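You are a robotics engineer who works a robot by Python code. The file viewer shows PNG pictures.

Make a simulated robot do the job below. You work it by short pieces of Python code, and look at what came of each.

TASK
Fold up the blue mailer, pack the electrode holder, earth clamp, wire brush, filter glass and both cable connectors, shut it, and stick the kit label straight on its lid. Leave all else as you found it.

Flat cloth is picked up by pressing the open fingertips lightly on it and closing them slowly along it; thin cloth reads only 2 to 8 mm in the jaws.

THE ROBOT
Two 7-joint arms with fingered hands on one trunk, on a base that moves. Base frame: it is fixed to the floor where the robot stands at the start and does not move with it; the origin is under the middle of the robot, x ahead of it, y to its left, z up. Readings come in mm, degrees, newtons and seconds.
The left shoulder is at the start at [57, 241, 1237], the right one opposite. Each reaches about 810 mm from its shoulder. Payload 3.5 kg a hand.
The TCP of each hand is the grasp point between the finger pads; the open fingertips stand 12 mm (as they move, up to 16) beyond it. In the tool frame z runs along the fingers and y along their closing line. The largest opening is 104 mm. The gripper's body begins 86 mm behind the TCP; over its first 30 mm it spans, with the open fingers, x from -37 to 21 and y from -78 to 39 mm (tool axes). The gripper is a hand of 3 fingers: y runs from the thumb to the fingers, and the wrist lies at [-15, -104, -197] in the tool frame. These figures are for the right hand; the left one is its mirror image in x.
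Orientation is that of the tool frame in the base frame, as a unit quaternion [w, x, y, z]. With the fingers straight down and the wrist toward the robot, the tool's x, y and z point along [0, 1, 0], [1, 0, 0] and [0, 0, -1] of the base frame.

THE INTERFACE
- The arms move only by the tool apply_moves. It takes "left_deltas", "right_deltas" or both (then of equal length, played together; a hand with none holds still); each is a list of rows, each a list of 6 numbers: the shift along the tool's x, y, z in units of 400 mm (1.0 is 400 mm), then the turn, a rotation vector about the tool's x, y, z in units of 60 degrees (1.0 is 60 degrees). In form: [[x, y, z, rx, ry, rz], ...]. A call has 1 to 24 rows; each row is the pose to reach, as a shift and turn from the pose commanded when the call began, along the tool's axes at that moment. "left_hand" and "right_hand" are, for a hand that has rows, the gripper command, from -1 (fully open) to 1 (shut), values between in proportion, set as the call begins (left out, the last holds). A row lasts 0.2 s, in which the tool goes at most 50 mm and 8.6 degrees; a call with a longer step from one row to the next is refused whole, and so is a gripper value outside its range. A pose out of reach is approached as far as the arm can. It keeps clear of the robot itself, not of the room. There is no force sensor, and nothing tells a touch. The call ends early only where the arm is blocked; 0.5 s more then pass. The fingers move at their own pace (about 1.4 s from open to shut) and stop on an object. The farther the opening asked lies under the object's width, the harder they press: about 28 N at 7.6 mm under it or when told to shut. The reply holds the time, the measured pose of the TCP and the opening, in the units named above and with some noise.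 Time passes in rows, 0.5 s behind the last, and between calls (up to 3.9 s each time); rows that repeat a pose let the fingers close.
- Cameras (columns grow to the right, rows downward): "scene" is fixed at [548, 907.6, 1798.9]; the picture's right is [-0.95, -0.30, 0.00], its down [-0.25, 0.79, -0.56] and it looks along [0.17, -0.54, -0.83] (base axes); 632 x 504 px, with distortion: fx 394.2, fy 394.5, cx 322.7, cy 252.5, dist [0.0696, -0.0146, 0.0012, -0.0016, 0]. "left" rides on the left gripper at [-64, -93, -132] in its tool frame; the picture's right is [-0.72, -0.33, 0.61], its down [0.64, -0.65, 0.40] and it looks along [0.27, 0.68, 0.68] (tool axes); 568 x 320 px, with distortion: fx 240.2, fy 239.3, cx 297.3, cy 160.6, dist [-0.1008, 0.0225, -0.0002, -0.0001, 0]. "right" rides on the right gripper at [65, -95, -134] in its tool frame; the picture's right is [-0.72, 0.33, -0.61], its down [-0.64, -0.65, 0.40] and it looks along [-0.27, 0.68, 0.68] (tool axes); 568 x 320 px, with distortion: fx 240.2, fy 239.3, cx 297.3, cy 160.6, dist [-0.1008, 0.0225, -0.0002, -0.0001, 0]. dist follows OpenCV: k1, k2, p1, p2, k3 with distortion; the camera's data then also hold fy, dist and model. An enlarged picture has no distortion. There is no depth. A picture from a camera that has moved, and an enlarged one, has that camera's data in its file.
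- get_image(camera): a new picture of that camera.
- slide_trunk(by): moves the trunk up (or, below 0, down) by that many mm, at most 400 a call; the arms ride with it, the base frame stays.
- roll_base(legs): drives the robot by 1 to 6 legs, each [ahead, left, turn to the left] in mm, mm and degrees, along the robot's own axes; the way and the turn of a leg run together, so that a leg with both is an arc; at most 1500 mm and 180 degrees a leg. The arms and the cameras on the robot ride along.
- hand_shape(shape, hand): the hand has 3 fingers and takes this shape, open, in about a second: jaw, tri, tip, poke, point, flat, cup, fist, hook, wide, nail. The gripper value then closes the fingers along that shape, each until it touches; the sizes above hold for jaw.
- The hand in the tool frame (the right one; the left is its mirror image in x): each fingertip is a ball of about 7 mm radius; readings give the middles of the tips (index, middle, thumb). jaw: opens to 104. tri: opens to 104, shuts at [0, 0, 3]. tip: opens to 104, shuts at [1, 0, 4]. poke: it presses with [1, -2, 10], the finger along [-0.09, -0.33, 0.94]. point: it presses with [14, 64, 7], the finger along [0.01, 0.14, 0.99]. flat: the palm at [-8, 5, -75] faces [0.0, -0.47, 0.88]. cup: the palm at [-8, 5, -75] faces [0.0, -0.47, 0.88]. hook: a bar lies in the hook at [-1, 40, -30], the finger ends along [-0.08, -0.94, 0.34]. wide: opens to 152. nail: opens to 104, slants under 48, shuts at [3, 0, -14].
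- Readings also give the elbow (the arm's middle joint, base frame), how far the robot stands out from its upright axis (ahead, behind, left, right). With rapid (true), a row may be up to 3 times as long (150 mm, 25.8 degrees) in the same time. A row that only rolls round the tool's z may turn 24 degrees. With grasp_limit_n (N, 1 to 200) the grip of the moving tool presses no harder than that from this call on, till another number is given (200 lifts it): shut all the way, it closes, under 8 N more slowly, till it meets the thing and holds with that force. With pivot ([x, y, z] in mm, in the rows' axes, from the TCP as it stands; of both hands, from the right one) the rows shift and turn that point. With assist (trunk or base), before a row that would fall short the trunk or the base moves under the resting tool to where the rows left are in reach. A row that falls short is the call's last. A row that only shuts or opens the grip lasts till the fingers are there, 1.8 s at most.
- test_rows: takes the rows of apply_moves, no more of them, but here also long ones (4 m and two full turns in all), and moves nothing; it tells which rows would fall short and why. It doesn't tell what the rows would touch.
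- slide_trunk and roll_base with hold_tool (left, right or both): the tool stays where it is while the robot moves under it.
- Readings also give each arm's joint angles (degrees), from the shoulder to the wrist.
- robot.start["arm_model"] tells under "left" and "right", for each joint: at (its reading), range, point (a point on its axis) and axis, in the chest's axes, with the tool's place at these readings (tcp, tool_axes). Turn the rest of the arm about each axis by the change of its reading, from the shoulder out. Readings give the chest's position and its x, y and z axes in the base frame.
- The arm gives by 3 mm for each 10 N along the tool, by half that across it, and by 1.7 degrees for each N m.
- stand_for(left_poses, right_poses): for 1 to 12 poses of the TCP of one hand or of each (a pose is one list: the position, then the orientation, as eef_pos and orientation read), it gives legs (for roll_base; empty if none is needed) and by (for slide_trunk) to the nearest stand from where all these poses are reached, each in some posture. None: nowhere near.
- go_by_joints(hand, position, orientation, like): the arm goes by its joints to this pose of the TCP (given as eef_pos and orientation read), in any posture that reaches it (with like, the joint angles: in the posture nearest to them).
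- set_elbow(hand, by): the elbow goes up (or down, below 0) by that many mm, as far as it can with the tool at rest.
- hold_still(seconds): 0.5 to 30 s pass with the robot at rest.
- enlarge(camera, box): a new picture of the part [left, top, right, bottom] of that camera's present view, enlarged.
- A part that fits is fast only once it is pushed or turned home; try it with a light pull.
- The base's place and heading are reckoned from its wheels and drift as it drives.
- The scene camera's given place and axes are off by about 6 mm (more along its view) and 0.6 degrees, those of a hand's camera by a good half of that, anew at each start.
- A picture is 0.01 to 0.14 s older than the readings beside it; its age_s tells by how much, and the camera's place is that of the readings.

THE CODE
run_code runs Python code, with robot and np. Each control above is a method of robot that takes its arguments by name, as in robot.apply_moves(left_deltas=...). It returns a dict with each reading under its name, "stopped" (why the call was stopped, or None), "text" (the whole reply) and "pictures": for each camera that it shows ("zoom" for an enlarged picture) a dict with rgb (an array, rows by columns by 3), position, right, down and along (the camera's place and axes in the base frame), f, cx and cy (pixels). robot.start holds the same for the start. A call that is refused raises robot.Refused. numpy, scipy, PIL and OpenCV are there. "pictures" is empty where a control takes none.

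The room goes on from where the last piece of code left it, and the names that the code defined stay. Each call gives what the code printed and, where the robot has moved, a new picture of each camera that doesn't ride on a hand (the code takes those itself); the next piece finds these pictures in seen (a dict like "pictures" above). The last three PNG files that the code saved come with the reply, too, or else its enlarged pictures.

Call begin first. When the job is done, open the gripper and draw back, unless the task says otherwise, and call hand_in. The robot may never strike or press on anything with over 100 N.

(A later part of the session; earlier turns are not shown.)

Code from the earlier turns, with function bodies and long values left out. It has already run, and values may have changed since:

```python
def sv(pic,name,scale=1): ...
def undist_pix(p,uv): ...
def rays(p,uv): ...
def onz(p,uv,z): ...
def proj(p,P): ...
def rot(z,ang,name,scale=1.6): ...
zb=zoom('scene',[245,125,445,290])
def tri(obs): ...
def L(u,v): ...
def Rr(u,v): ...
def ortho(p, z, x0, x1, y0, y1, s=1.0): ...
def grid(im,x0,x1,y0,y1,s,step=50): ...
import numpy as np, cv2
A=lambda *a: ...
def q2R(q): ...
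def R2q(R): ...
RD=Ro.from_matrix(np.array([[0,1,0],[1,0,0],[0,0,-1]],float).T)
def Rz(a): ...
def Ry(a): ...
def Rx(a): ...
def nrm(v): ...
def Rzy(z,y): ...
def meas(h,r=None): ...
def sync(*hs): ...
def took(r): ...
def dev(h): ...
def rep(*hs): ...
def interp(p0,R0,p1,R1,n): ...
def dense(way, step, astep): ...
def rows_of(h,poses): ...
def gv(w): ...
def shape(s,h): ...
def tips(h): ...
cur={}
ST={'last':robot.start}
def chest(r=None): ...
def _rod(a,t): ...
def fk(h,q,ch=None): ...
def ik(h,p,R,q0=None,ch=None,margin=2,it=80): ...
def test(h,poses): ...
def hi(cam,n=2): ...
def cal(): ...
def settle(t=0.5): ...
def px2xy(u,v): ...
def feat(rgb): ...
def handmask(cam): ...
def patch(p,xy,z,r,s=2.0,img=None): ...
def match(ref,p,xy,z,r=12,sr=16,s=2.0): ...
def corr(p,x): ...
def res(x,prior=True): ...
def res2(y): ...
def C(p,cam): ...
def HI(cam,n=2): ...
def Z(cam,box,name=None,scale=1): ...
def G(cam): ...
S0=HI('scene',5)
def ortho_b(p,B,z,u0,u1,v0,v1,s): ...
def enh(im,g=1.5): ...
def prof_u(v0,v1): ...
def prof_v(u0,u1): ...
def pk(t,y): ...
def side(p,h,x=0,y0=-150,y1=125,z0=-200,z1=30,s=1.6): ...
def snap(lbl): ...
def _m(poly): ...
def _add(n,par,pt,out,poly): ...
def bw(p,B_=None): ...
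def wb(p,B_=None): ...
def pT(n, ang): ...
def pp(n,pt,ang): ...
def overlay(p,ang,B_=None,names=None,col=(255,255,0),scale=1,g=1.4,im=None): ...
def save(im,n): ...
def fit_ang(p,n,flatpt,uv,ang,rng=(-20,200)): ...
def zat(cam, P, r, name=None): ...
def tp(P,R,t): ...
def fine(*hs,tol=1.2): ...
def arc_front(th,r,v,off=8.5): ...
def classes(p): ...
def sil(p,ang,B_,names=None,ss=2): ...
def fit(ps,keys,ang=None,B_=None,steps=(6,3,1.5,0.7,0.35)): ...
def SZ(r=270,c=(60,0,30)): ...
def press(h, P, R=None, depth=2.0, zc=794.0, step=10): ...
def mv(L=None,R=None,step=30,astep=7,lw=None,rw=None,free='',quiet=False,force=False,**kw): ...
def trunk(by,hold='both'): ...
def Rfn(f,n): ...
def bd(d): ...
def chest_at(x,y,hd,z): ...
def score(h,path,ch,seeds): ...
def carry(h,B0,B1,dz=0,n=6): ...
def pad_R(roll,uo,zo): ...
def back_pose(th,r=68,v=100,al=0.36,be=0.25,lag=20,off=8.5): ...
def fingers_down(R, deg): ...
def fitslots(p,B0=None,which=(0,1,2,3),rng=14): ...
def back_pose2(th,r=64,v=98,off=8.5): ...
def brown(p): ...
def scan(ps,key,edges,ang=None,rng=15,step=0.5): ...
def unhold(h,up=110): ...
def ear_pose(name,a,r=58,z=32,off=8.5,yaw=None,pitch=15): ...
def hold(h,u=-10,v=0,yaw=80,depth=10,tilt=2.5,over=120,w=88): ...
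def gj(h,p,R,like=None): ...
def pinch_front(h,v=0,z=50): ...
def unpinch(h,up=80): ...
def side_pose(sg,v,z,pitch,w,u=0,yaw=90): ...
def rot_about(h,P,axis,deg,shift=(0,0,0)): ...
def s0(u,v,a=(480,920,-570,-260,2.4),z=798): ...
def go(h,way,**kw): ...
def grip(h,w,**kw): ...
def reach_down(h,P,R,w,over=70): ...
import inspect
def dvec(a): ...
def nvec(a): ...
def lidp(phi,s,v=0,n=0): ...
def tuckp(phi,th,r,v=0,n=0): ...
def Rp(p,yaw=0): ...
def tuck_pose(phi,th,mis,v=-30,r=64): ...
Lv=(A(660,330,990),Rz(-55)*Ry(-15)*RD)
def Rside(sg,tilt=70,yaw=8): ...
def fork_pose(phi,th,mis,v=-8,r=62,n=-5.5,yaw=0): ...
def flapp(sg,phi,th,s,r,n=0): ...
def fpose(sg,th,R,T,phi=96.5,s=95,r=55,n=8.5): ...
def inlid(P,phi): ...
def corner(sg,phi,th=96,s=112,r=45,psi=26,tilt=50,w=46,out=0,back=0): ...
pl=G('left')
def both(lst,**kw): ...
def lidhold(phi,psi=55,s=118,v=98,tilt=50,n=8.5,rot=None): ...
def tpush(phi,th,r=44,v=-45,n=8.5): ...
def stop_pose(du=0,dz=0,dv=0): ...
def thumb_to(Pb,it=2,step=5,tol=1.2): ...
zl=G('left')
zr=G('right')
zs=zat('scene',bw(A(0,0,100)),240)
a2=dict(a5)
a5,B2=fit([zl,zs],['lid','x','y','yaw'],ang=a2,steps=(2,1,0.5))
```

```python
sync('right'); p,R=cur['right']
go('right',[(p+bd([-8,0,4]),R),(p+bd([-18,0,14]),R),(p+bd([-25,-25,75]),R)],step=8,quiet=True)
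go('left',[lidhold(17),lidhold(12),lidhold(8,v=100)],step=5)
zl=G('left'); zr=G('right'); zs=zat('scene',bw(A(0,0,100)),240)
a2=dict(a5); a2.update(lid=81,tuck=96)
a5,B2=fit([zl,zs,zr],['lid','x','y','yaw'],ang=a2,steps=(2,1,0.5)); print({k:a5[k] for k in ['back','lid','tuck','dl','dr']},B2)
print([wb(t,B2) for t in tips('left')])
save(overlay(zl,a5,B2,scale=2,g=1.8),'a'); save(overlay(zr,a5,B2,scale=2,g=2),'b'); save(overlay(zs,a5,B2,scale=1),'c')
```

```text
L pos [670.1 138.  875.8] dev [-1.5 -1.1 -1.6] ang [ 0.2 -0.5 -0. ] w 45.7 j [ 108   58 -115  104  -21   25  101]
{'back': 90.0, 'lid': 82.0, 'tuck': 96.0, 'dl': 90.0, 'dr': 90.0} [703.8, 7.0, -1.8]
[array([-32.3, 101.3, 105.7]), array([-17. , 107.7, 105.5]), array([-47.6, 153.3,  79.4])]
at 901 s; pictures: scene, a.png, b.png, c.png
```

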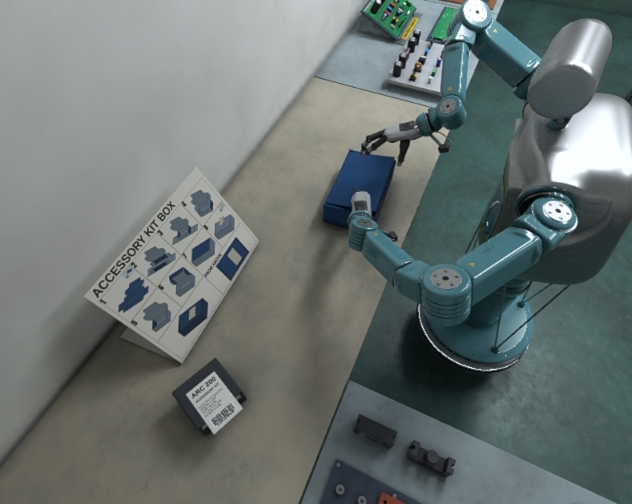

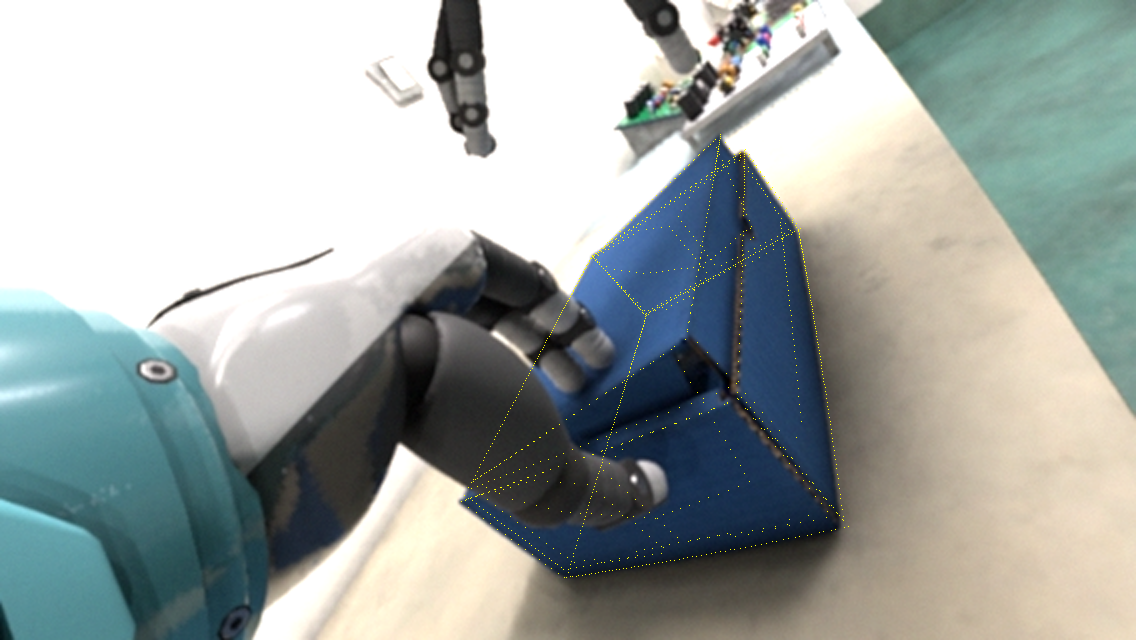

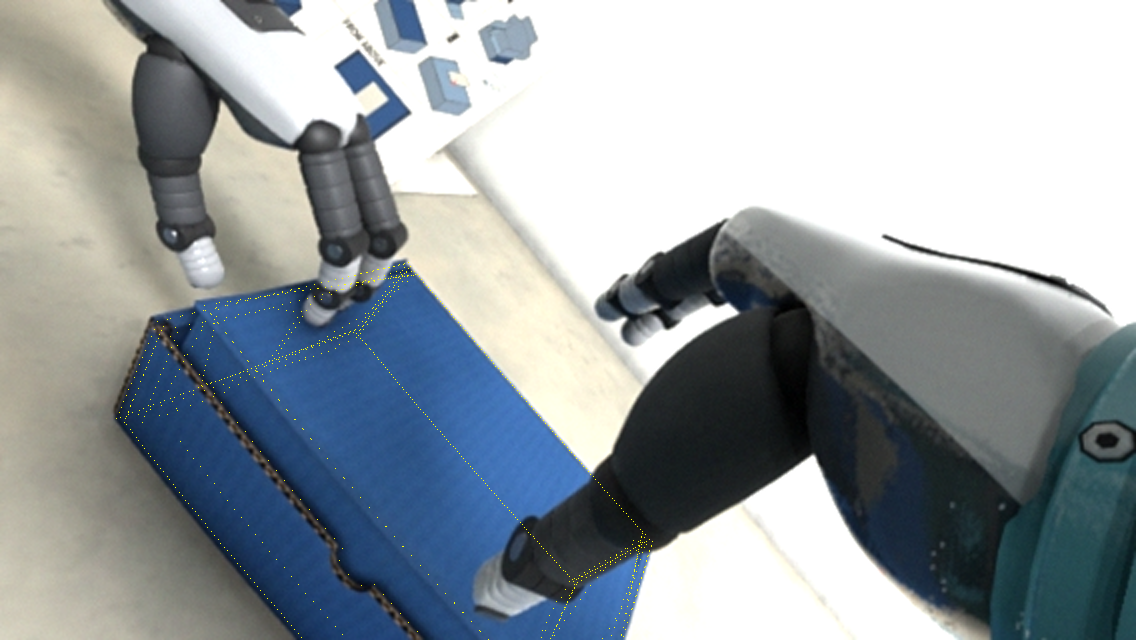

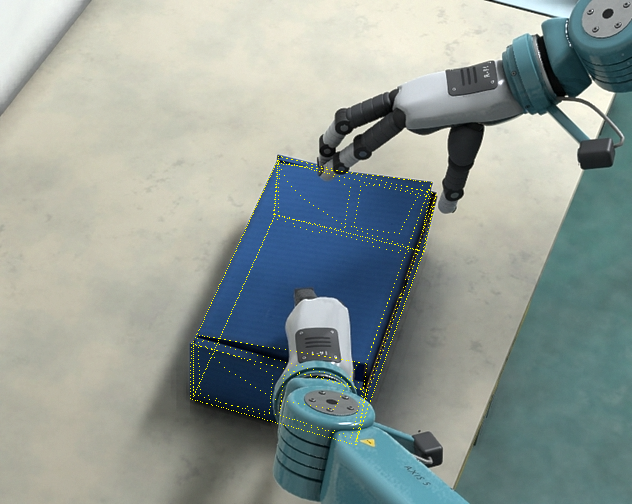

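```python
B=[704.5,7.8,-2.1]
RP=Rz(B[2]+25)*RD
go('right',(bw(A(-60,-15,150)),RP),rw=0,quiet=True,grasp_limit_n=10); settle(0.5); sync('right')
go('right',(bw(A(-60,-15,116)),RP),step=8)
for z in (104,98,95,92,90):
    go('right',(bw(A(-60,-15,z)),RP),step=4)
    if dev('right')[0][2]>3.5: break
print([wb(t) for t in tips('right')])
zl=G('left'); zr=G('right'); zs=zat('scene',bw(A(0,0,80)),200)
a2=dict(a5); a2.update(lid=90,tuck=90)
save(overlay(zl,a2,scale=2,g=1.8),'a'); sv(zr,'b',2); sv(zs,'c',1)
```

```text
R pos [642.5  -4.  897.3] dev [-1.5  1.   1.3] ang [ 0.1 -0.3 -0.2] w 0.0 j [ 125   20 -112  116   62  -59   86]
R pos [643.8  -6.  886.3] dev [-0.2 -1.   2.3] ang [-0.2  0.4 -0.2] w 0.0 j [ 124   20 -113  116   61  -59   86]
R pos [643.3  -4.  878.7] dev [-0.7  1.   0.7] ang [-0.3  0.2 -0.2] w 0.0 j [ 123   19 -114  116   60  -58   87]
R pos [643.2  -3.6 875.8] dev [-0.8  1.4  0.8] ang [-0.1  0.2 -0.2] w 0.0 j [ 122   19 -114  116   59  -58   87]
R pos [643.7  -3.2 871.4] dev [-0.3  1.8 -0.6] ang [-0.1  0.2 -0.2] w 0.0 j [ 122   19 -115  115   58  -58   88]
R pos [643.7  -3.2 871.3] dev [-0.3  1.8  1.3] ang [-0.3  0.2 -0.2] w 0.0 j [ 122   19 -115  115   58  -58   88]
[array([-59.8,  -6.5,  87.2]), array([-52.6, -22.2,  88.5]), array([-63.3, -15.6,  89.3])]
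at 908 s; pictures: scene, a.png, b.png, c.png
```

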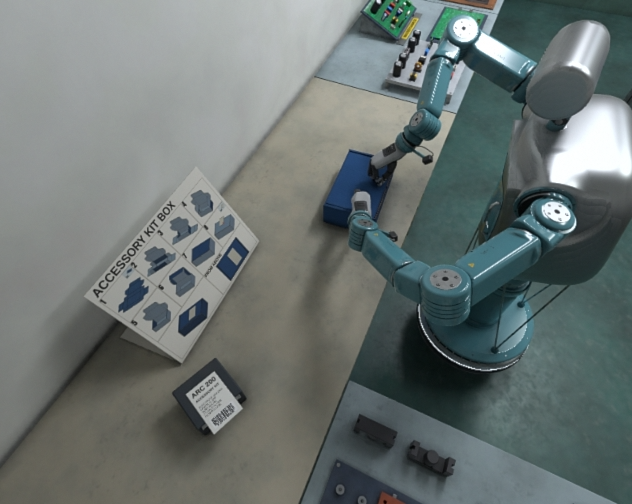

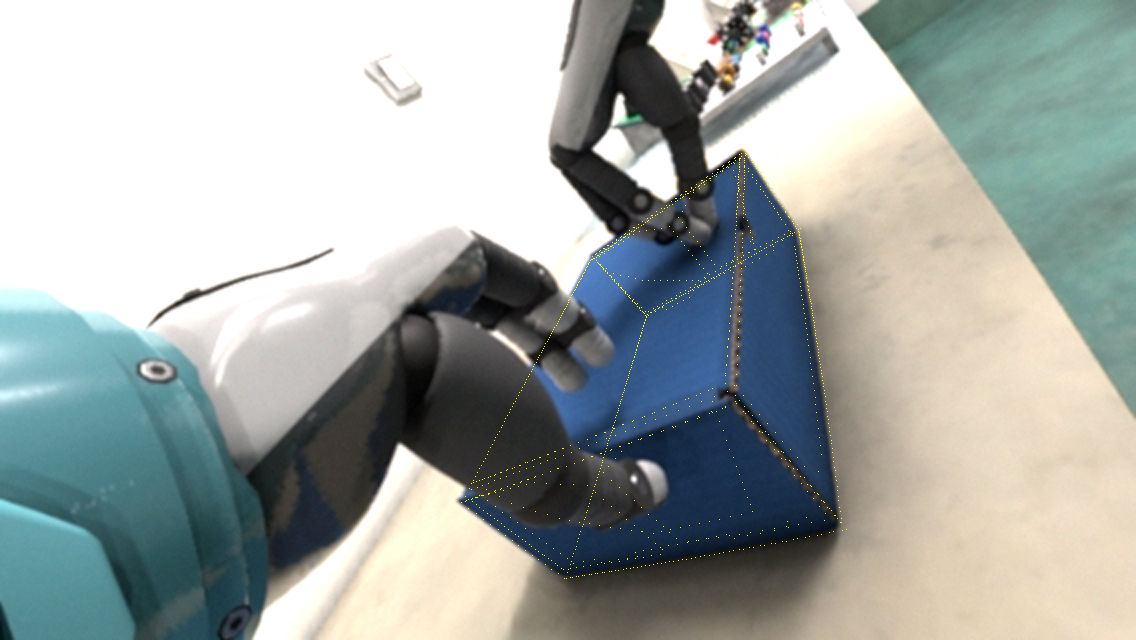

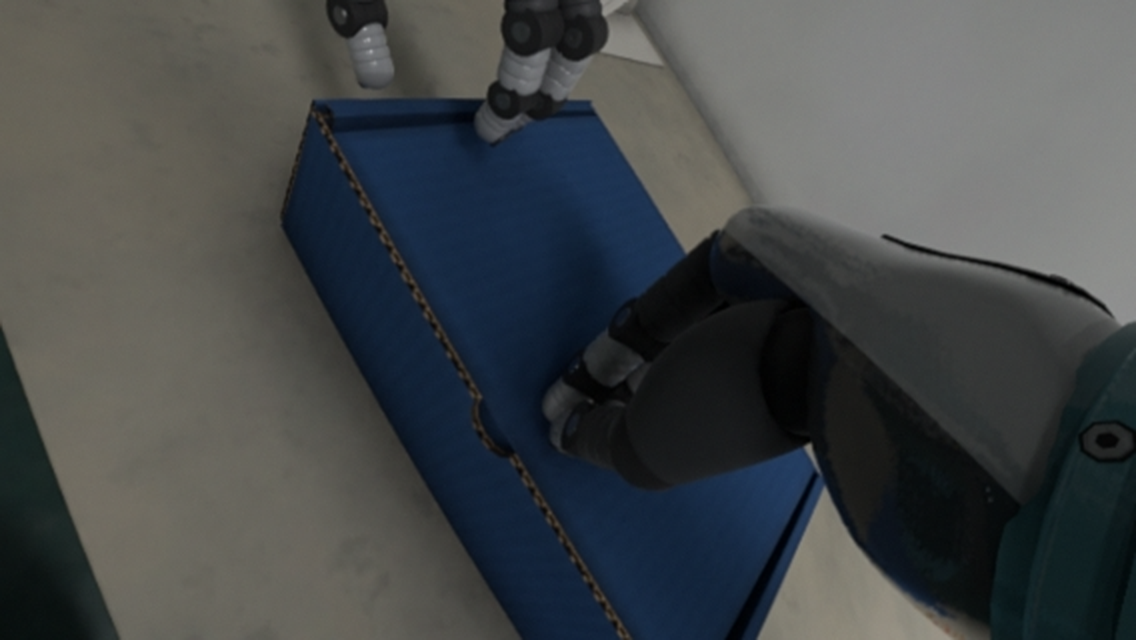

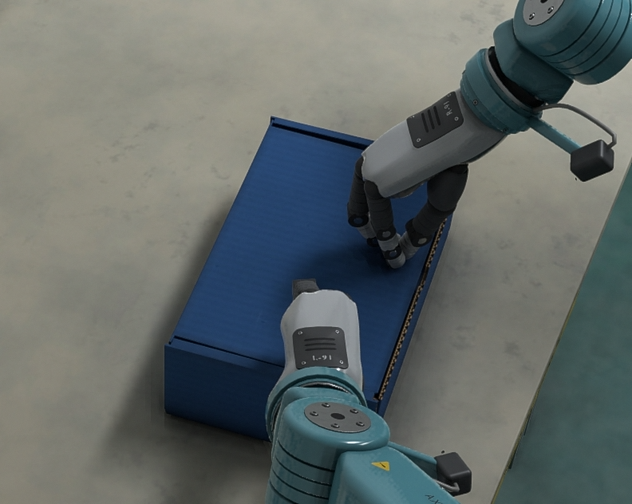

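```python
settle(4)
go('right',[(bw(A(-60,-15,100)),RP),(bw(A(-60,-15,135)),RP)],step=5,quiet=True)
z1=zat('left',bw(A(-75,60,85)),60)
settle(8)
z2=zat('left',bw(A(-75,60,85)),60)
save(np.vstack([enh(z1['rgb'],1.8),enh(z2['rgb'],1.8)]),'a')
zr=G('right'); sv(zr,'b',2)
zs=zat('scene',bw(A(0,0,80)),200); sv(zs,'c',1)
```

```text
at 923 s; pictures: scene, a.png, b.png, c.png
```

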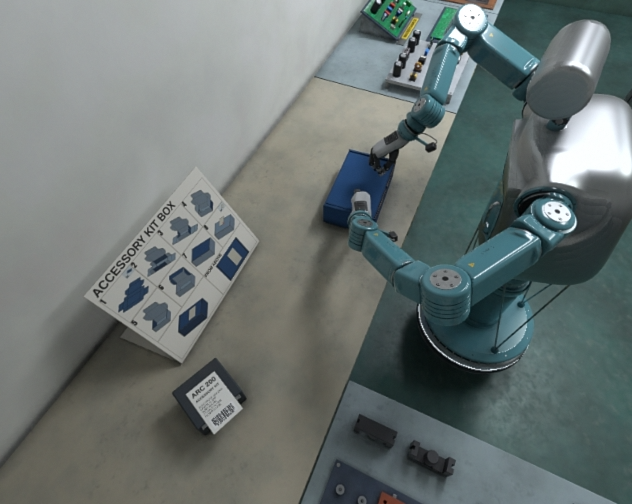

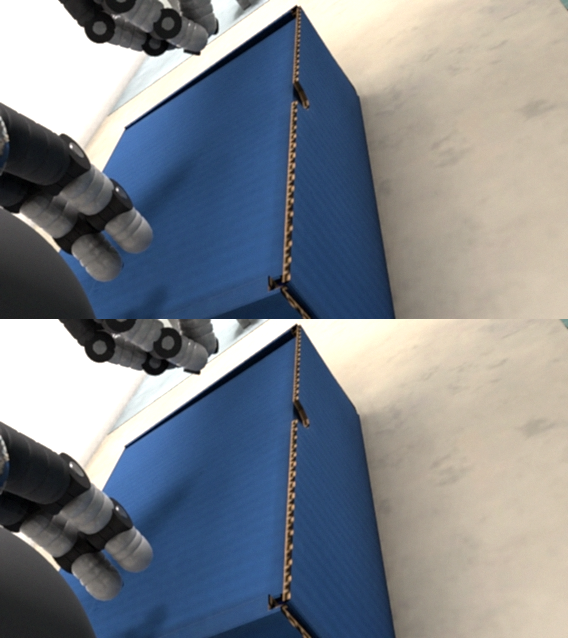

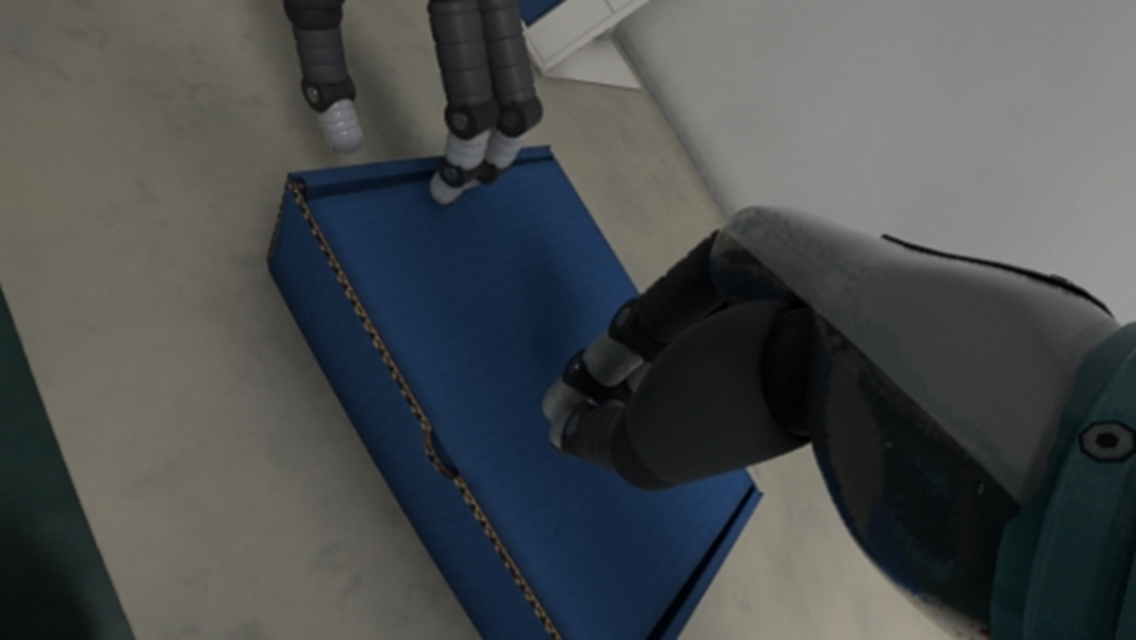

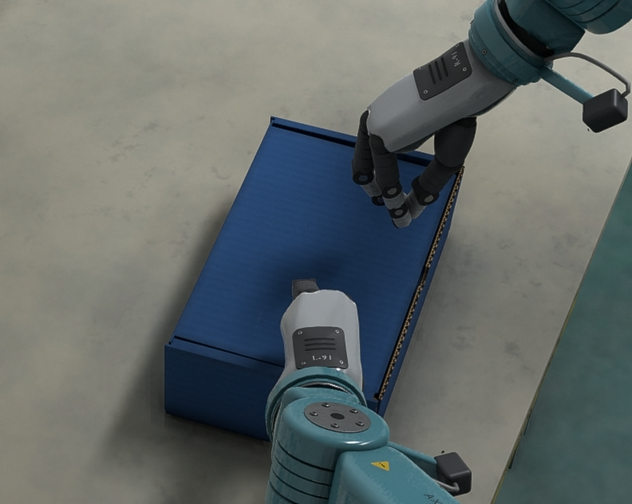

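```python
p,R=cur['left']
mv(L=[(p+A(0,15,50),R),(A(680,250,980),Rz(0)*Ry(-15)*RD)],R=[(bw(A(-60,-60,160)),RP),(A(640,-300,950),Rz(30)*RD)],rw=104,lw=104,quiet=True,grasp_limit_n=200)
Lv=(A(740,430,990),Rz(50)*Ry(-20)*RD)
print(test('left',[Lv])); go('left',Lv)
pl=G('left'); sv(pl,'a',2)
zs=zat('scene',A(870,730,850),130); sv(zs,'b',2)
zb=zat('scene',A(1010,390,850),150); sv(zb,'c',2)
```

```text
Traceback (most recent call last):
  File "code165", line 2, in <module>
    mv(L=[(p+A(0,15,50),R),(A(680,250,980),Rz(0)*Ry(-15)*RD)],R=[(bw(A(-60,-60,160)),RP),(A(640,-300,950),Rz(30)*RD)],rw=104,lw=104,quiet=True,grasp_limit_n=200)
    ~~^^^^^^^^^^^^^^^^^^^^^^^^^^^^^^^^^^^^^^^^^^^^^^^^^^^^^^^^^^^^^^^^^^^^^^^^^^^^^^^^^^^^^^^^^^^^^^^^^^^^^^^^^^^^^^^^^^^^^^^^^^^^^^^^^^^^^^^^^^^^^^^^^^^^^^^^^^^
RuntimeError: NOT MOVED (13 rows): left hand would fall short: row 12, 13 (row 12: joint 5, 6, 7 at its end (1 is at the shoulder); short by 10.0 mm and 6.0 degrees; another posture of the arm reaches the last pose; with assist the robot looks for a place from which the rows are in reach)
at 923 s; pictures: scene
```

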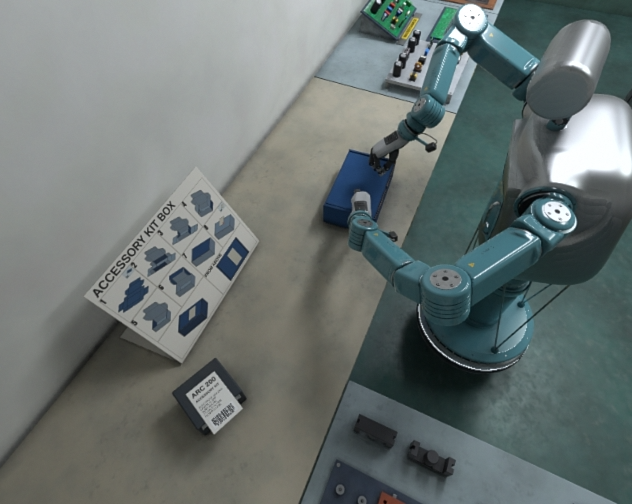

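```python
p,R=cur['left']
mv(L=[(p+A(0,15,50),R),(A(660,290,1010),R)],R=[(bw(A(-60,-60,160)),RP),(A(640,-300,950),Rz(30)*RD)],rw=104,lw=104,quiet=True,grasp_limit_n=200)
Lv=(A(720,420,1010),Rz(45)*Ry(-20)*RD)
gj('left',Lv[0],Lv[1],like=[91,45,-75,90,45,-95,100]); rep('left')
pl=G('left'); sv(pl,'a',2)
zs=zat('scene',A(870,730,850),130); sv(zs,'b',2)
zb=zat('scene',A(1010,390,850),150); sv(zb,'c',2)
```

```text
L pos [ 720.8  419.8 1010.6] dev [ 0.8 -0.2  0.6] ang [-0.  -0.2  0.2] w 102.8 j [118  66 -95 116  42 -96  88]
L pos [ 720.8  419.8 1010.6] dev [0. 0. 0.] ang [0. 0. 0.] w 102.8 j [118  66 -95 116  42 -96  88]
at 929 s; pictures: scene, a.png, b.png, c.png
```

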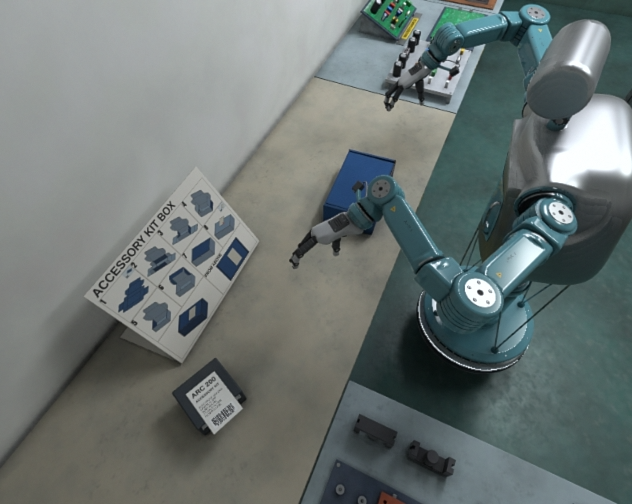

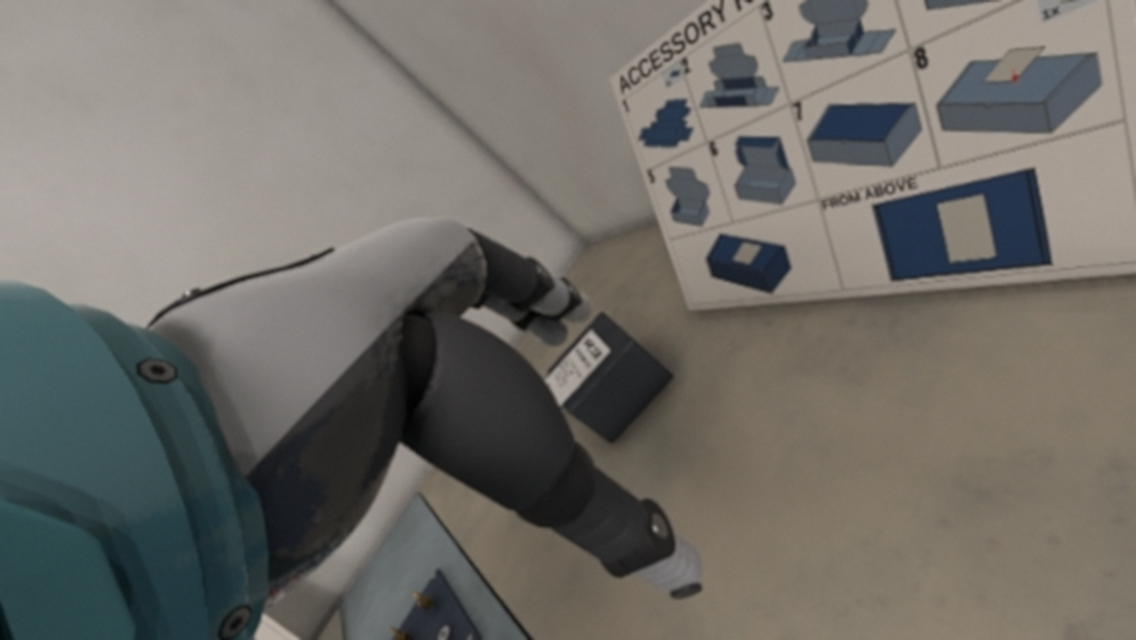

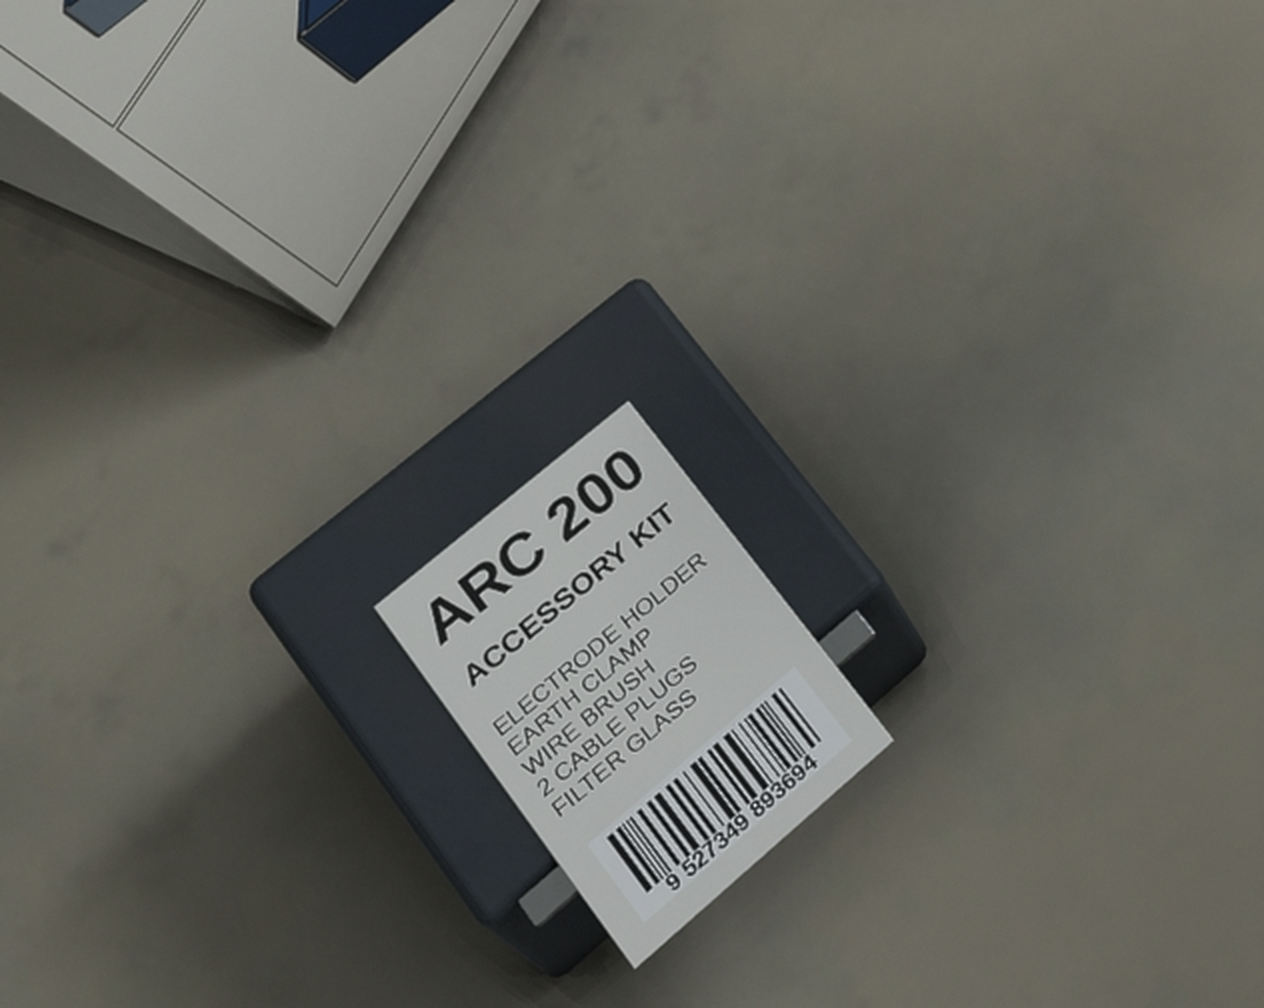

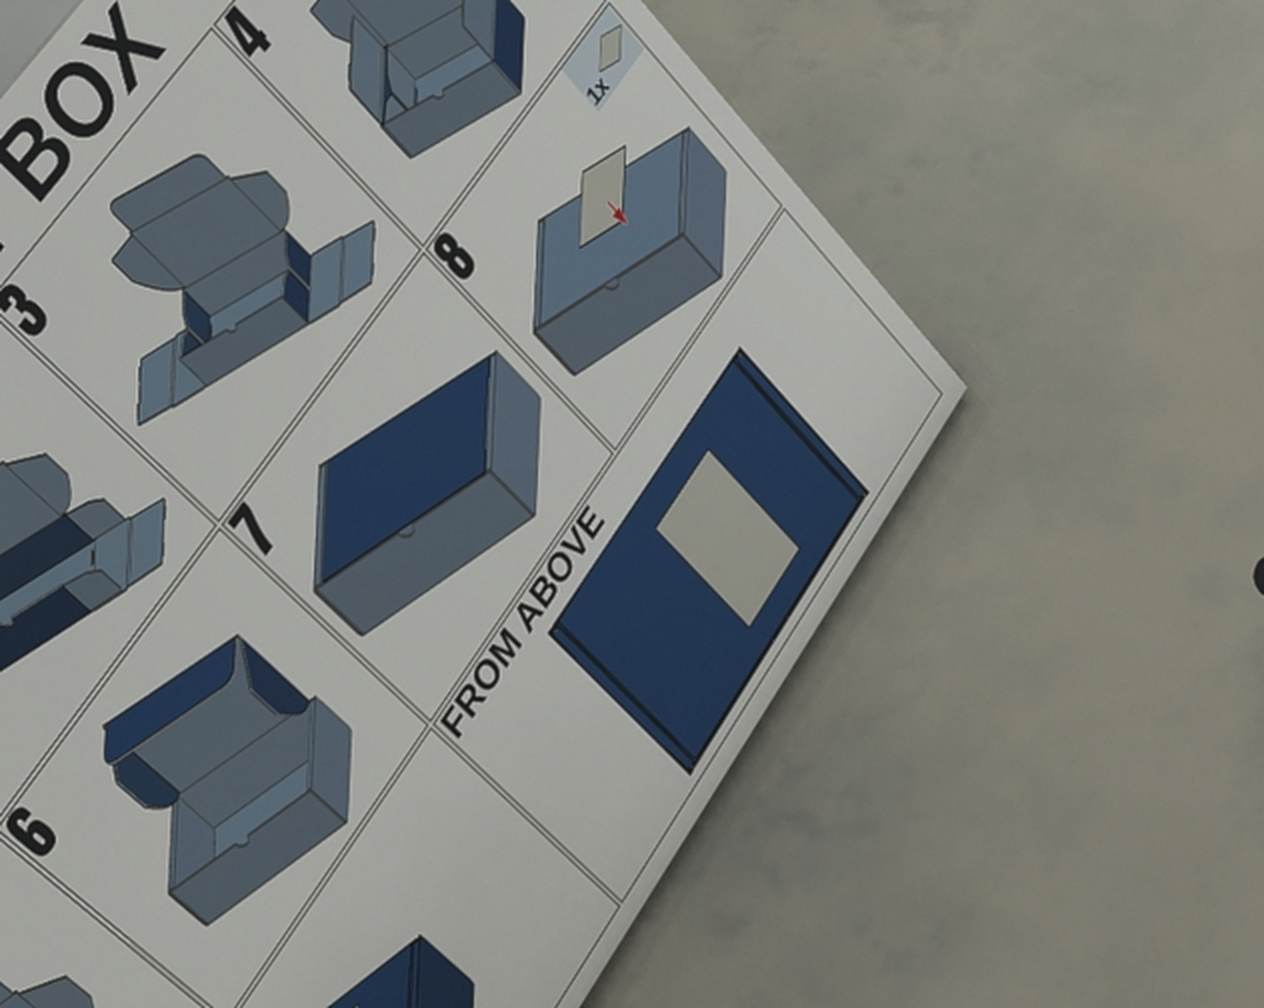

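```python
import cv2
Hm=cv2.getPerspectiveTransform(np.float32([[550,632],[740,348],[868,492],[690,774]]),np.float32([[83,135.3],[83,-135.3],[-83,-135.3],[-83,135.3]]))
Lc=cv2.perspectiveTransform(np.float32([[[657,528],[709,451],[799,548],[751,626]]]),Hm)[0]; print(Lc, Lc.mean(0))
ZS=zs
Lv=(A(690,520,960),Rz(85)*Ry(-15)*RD)
print(test('left',[Lv])); go('left',Lv)
pl=G('left'); sv(pl,'a',2)
ZL=zat('left',A(870,730,850),110); sv(ZL,'b',2)
```

```text
[[ 56.7  17.3]
 [ 56.  -57.3]
 [-57.2 -58.1]
 [-58.4  16.2]] [ -0.7 -20.5]
every row is in reach
left fingertips at the last pose, as now bent (base frame): [[700.0, 576.0, 972.0], [684.0, 578.0, 971.0], [684.0, 463.0, 942.0]]
L pos [688.4 518.4 961.1] dev [-1.6 -1.6  1.1] ang [-0.3  0.3 -0. ] w 102.8 j [ 110   63  -94   95   44 -113  106]
at 931 s; pictures: scene, a.png, b.png
```

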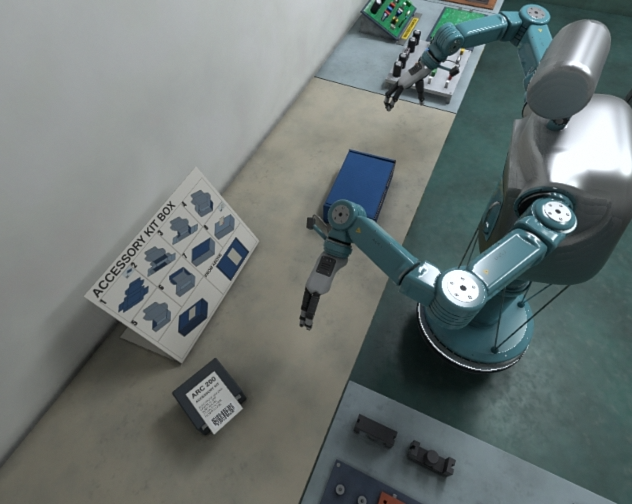

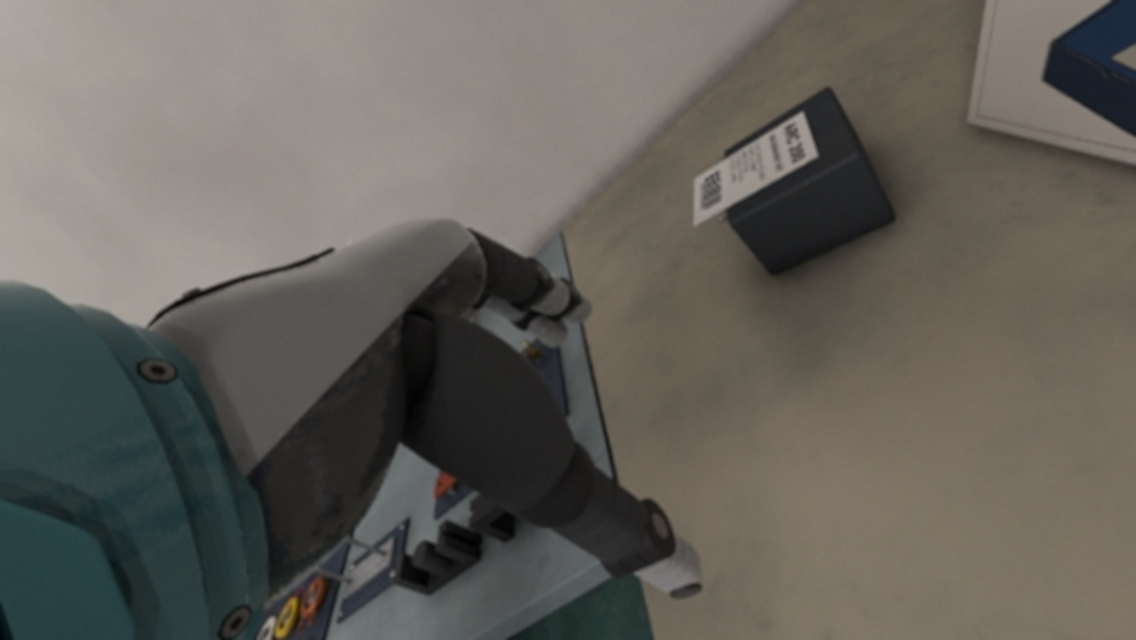

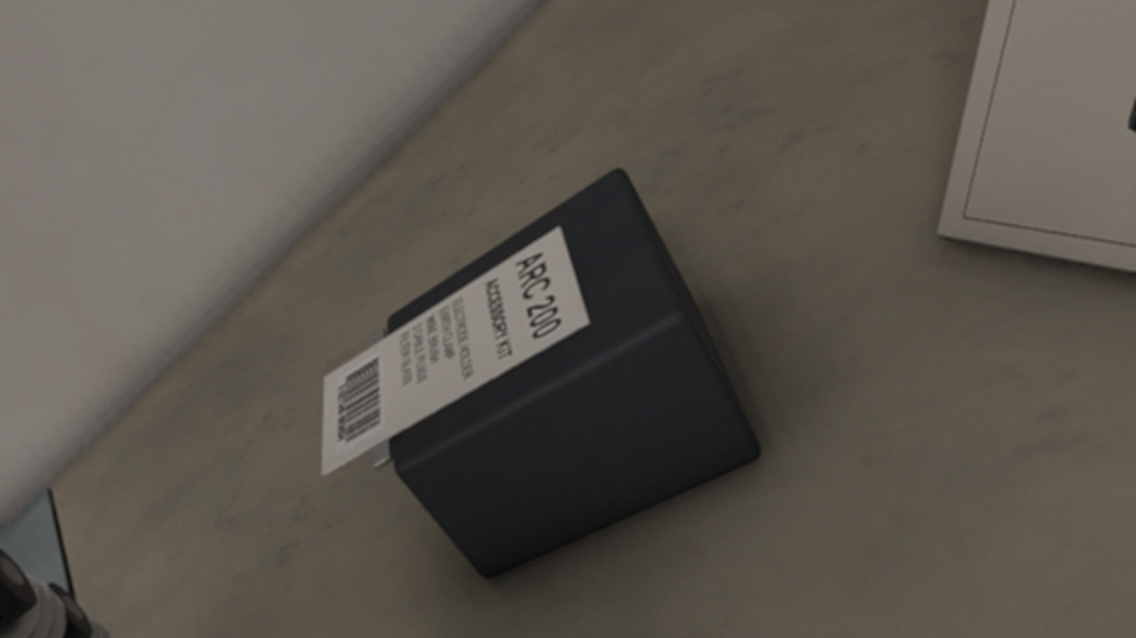

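```python
S_=[(374,606),(628,401),(893,740),(635,969)]  # TL,TR,BR,BL as read
L_=[(560,227),(590,323),(323,475),(324,377)]
LC=[]
for s,l in zip(S_,L_):
    P,e=tri([(ZS,(s[0]/2,s[1]/2)),(ZL,(l[0]/2,l[1]/2))]); LC.append(P); print(P,e)
LC=np.array(LC)
print([np.linalg.norm(LC[i]-LC[(i+1)%4]) for i in range(4)])
ax=nrm((LC[0]+LC[1]-LC[2]-LC[3])); print('axis to top',ax,np.degrees(np.arctan2(ax[1],ax[0])))
for s,l in [((252,592),(620,169)),((638,281),(680,312)),((880,580),(397,465)),((926,655),(486,576)),((874,632),(375,467))]:
    P,e=tri([(ZS,(s[0]/2,s[1]/2)),(ZL,(l[0]/2,l[1]/2))]); print(P,e,'along',(P-(LC[2]+LC[3])/2)@ax)
save(ZL['rgb'],'a')
```

```text
[919.2 771.6 855.7] [0.0, 0.0]
[882.  705.7 855.2] [0.1, 0.1]
[782.8 761.6 855.3] [0.2, 0.2]
[819.7 827.8 856. ] [0.0, 0.0]
[np.float64(75.70918866312498), np.float64(113.88068746370536), np.float64(75.80435492229483), np.float64(114.33040116280065)]
axis to top [ 0.9 -0.5 -0. ] -29.430470496220906
[952.1 777.1 852.3] [0.8, 0.8] along 140.08680208511518
[894.6 675.7 853.6] [0.2, 0.2] along 139.7800075287247
[802.4 727.2 854.6] [0.5, 0.5] along 34.18724349031193
[802.1 727.3 782.3] [0.5, 0.5] along 34.00549255998931
[798.  739.2 853.8] [0.3, 0.3] along 24.502013141575144
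at 931 s; pictures: a.png
```

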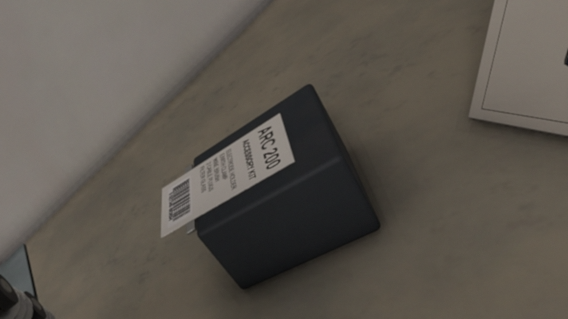

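```python
LE=(LC[2]+LC[3])/2; LYAW=-29.4
def lab_pose(depth,dz=0,rho=0,pitch=60,lat=0,E=None,yaw=None):
    E=LE if E is None else E; yaw=LYAW if yaw is None else yaw
    R=Rz(yaw+rho)*Ry(-pitch)*RD
    P=E+Rz(yaw).apply([depth,lat,0])+A(0,0,dz)
    return tp(P,R,A(1,0,3.5))
def as_list(q):
    x,y,z,w=q[1].as_quat(); return [float(v) for v in q[0]]+[float(w),float(x),float(y),float(z)]
for rho in (0,15,30):
    ps_=[lab_pose(-50,30,rho),lab_pose(12,0,rho),lab_pose(-20,90,rho)]
    print(rho,'wrist',ps_[1][0]+ps_[1][1].apply([15,-104,-197]))
    r=robot.stand_for(left_poses=[as_list(q) for q in ps_]); print(r['text'] if isinstance(r,dict) else r)
print(ST['last']['text'])
so=ortho(S0,780,0,1100,300,1100,0.9); save(grid(so,0,1100,300,1100,0.9,step=100),'a')
```

```text
0 wrist [622.  911.8 865.9]
legs: [[225.0, 300.0, 0.0]]
by: 0.0
15 wrist [596.6 858.5 865.9]
legs: [[150.0, 225.0, 0.0]]
by: -100.0
30 wrist [585.9 800.4 865.9]
legs: [[150.0, 225.0, 0.0]]
by: 0.0
time: 930.8
left_eef_pos: [688.4, 518.4, 961.1]
left_orientation: [0.003, 0.044, 0.991, 0.128]
left_gripper_width: 102.8
left_shape: jaw
left_fingertips: [[-5.9, 58.0, 2.9], [10.8, 58.4, 3.5], [0.8, -60.0, 2.2]]
left_joint angles: [109.8, 62.6, -93.6, 94.9, 44.3, -112.7, 106.0]
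left_elbow: [410.6, 496.6, 1114.3]
right_eef_pos: [635.3, -299.7, 951.4]
right_orientation: [0.001, 0.501, 0.865, 0.0]
right_gripper_width: 102.1
right_shape: jaw
right_fingertips: [[6.5, 57.4, 3.3], [-10.8, 58.9, 3.7], [-0.4, -58.9, 2.4]]
right_joint angles: [135.8, 77.4, -115.7, 121.3, 89.9, -55.8, 15.0]
right_elbow: [326.5, -528.7, 1135.9]
left joints allow a turn about the tool's z of: [190.0, -80.0]
trunk travel left (down, up): [-196.0, 558.0]
robot x, y, heading: [144.5, -1.2, -0.1]
stands out: [612.0, 240.0, 592.0, 598.0]
chest position: [227.6, -0.1, 1101.3]
chest axes: [[0.9739, -0.0037, -0.2271], [0.0039, 1.0, 0.0002], [0.2271, -0.001, 0.9739]]
at 931 s; pictures: scene, a.png
```

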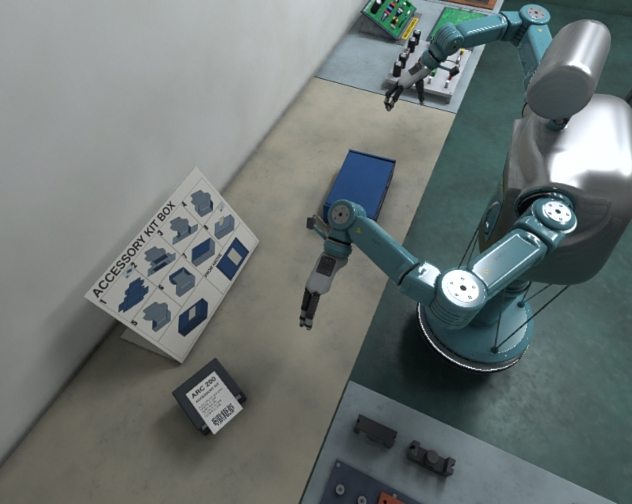

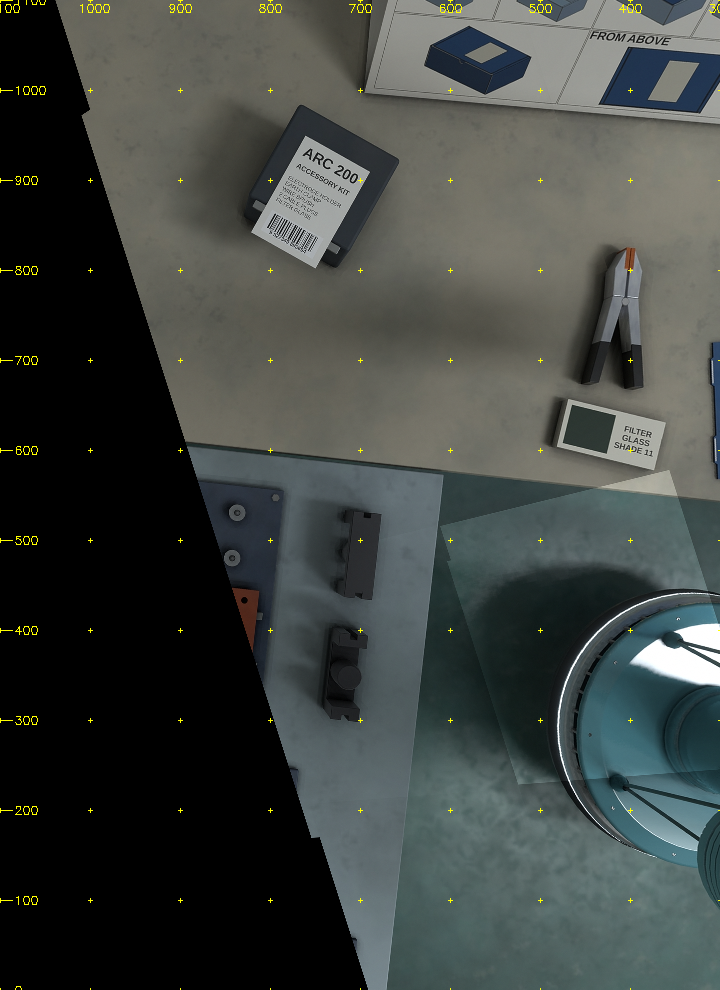

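```python
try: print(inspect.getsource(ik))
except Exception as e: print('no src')
q0=np.array([90,60,-80,70,60,-40,60.])
r=ik('left',A(600,300,900),RD,q0=q0); print(r)
```

```text
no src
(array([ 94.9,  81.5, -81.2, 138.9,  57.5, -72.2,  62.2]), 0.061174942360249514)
at 931 s; pictures: none, as the robot has not moved
```

```python
ch=A(*ST['last']['chest position']); axs=np.array(ST['last']['chest axes'])
shL=ch+axs.T@A(20,240.5,0); print(shL)
for rho in (10,20,30,45):
  for dx,dy in [(110,260),(120,320),(130,360)]:
    out=[]
    for q in [lab_pose(-45,25,rho),lab_pose(12,0,rho),lab_pose(-10,90,rho)]:
        p=q[0]-A(dx,dy,0)
        best=min([ik('left',p,q[1],q0=np.array(s,float)) for s in ([70,60,-60,60,60,-60,40],[60,70,-70,50,100,-60,-20],[80,50,-40,60,120,-70,0])],key=lambda r:r[1])
        w=p+q[1].apply([15,-104,-197])
        out.append((round(best[1],1),int(np.linalg.norm(w-shL))))
        if len(out)==2: qq=best[0]
    print(rho,dx,dy,out,np.round(qq))
```

```text
[ 248.   240.3 1096.8]
10 110 260 [(0.0, 494), (0.0, 505), (0.0, 470)] [ 35.  81. -61.  71.  53.  55.  32.]
10 120 320 [(0.0, 442), (0.0, 457), (0.0, 416)] [  0.  41.  24.  88. 142. -39. -96.]
10 130 360 [(0.0, 407), (0.1, 425), (0.3, 380)] [ -4.  37.  24.  98. 136. -33. -92.]
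20 110 260 [(1.5, 459), (0.3, 472), (0.2, 433)] [  2.  42.  25.  83. 145. -33. -99.]
20 120 320 [(0.0, 408), (0.0, 425), (0.1, 381)] [  87.   87. -121.   98.   87.   54.   -5.]
20 130 360 [(0.0, 374), (0.0, 395), (0.0, 346)] [ 60.  88. -95. 106.  92.  54. -15.]
30 110 260 [(0.0, 426), (0.0, 441), (0.2, 400)] [ 44.  87. -76.  93.  95.  52.  -8.]
30 120 320 [(0.0, 377), (0.1, 398), (0.0, 349)] [ 34.  87. -67. 105. -77. -55. 157.]
30 130 360 [(0.0, 345), (0.0, 369), (0.0, 316)] [ 33.  86. -67. 113. -73. -58. 148.]
45 110 260 [(0.0, 385), (0.0, 407), (0.1, 359)] [ 34.  85. -64. 103. -61. -59. 146.]
45 120 320 [(0.0, 340), (0.0, 368), (0.0, 313)] [ 106.   79. -145.  113.  -52.  -76.  142.]
45 130 360 [(0.0, 312), (0.0, 344), (0.0, 283)] [  86.   79. -124.  119.  128.   79.  -47.]
at 931 s; pictures: none, as the robot has not moved
```

```python
mv(L=(A(620,400,1020),Rz(40)*Ry(-15)*RD),R=(A(600,-320,1010),Rz(30)*Ry(-10)*RD),quiet=True)
r=robot.roll_base(legs=[[40,270,0],[60,0,0]]); took(r); sync('left','right'); print(r['stopped']); print(r['text'])
```

```text
None
time: 935.7
left_eef_pos: [721.4, 667.1, 1021.5]
left_orientation: [0.053, 0.421, 0.898, 0.12]
left_gripper_width: 102.8
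left_shape: jaw
left_fingertips: [[-5.9, 58.0, 2.9], [10.8, 58.4, 3.5], [0.8, -60.0, 2.2]]
left_joint angles: [117.0, 79.4, -84.9, 135.8, 52.2, -103.5, 85.9]
left_elbow: [429.9, 800.0, 1122.4]
right_eef_pos: [696.3, -52.8, 1010.0]
right_orientation: [0.043, 0.501, 0.861, 0.074]
right_gripper_width: 102.1
right_shape: jaw
right_fingertips: [[6.5, 57.4, 3.3], [-10.8, 58.9, 3.7], [-0.4, -58.9, 2.4]]
right_joint angles: [141.2, 91.8, -108.1, 128.9, 94.5, -60.2, 9.9]
right_elbow: [362.1, -277.2, 1102.3]
trunk travel left (down, up): [-198.0, 556.0]
robot x, y, heading: [245.7, 268.6, -0.5]
stands out: [532.0, 240.0, 596.0, 608.0]
chest position: [325.9, 268.0, 1103.9]
chest axes: [[0.9747, -0.0075, -0.2234], [0.0077, 1.0, 0.0], [0.2234, -0.0017, 0.9747]]
at 936 s; pictures: scene
```

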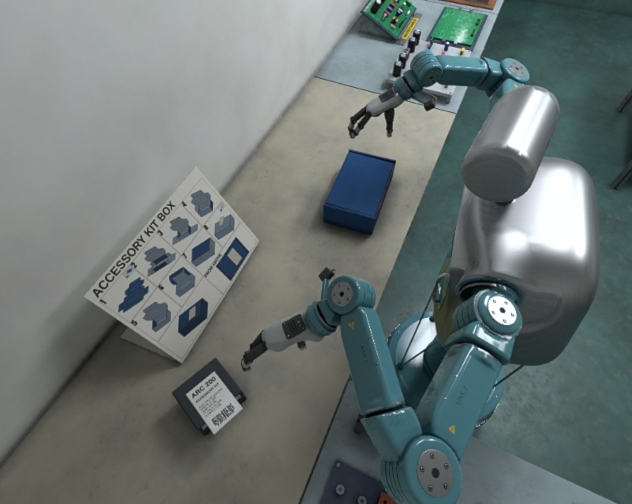

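```python
RHO=12
way=[(A(720,780,1010),Rz(5)*Ry(-35)*RD),lab_pose(-65,70,RHO),lab_pose(-45,12,RHO),lab_pose(12,0,RHO),lab_pose(0,40,RHO),lab_pose(-20,110,RHO)]
print(test('left',way))
q=np.array(ST['last']['left_joint angles'])
for p,R in way:
    q,e=ik('left',p,R,q0=q); print(np.round(q),round(e,2))
```

```text
every row is in reach
left fingertips at the last pose, as now bent (base frame): [[809.0, 790.0, 1015.0], [815.0, 806.0, 1014.0], [754.0, 814.0, 913.0]]
[106. 116. -90. 125.  59. -26.  34.] 0.06
[  80.   99. -105.   84.   54.   55.   34.] 0.01
[  78.   89. -113.   76.   63.   63.   27.] 0.13
[  79.   81. -113.   74.   68.   59.   24.] 0.08
[  84.   88. -111.   80.   62.   53.   27.] 0.05
[  91.   99. -104.   88.   50.   43.   38.] 0.23
at 936 s; pictures: scene
```

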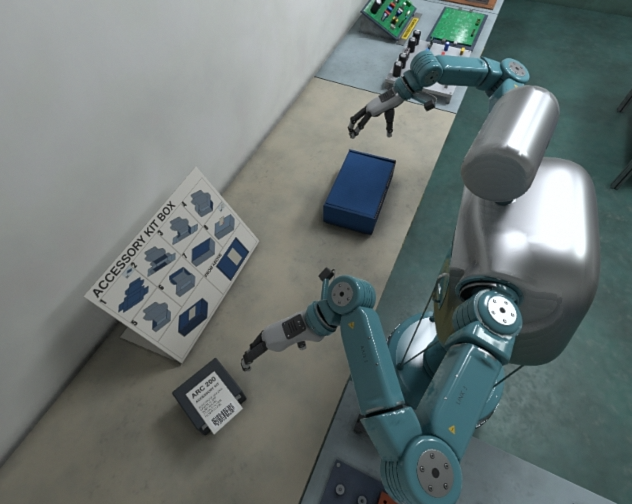

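```python
go('left',way[:2],lw=32)
print(ST['last']['left_elbow'])
pl=G('left'); 
im=cv2.resize(enh(pl['rgb'],1.3),None,fx=2,fy=2,interpolation=cv2.INTER_CUBIC)
for P in LC:
    u=np.ravel(proj(pl,P))*2+0.5; cv2.circle(im,(int(u[0]),int(u[1])),3,(255,0,0),1)
save(im,'a')
zs=zat('scene',A(740,800,880),230); sv(zs,'b',2)
```

```text
L pos [740.6 828.  928.6] dev [-0.8  1.4  1.2] ang [-0.  -0.2  0.1] w 32.4 j [ 70  99 -97  84  57  57  33]
[330.5, 812.2, 1104.5]
at 939 s; pictures: scene, a.png, b.png
```

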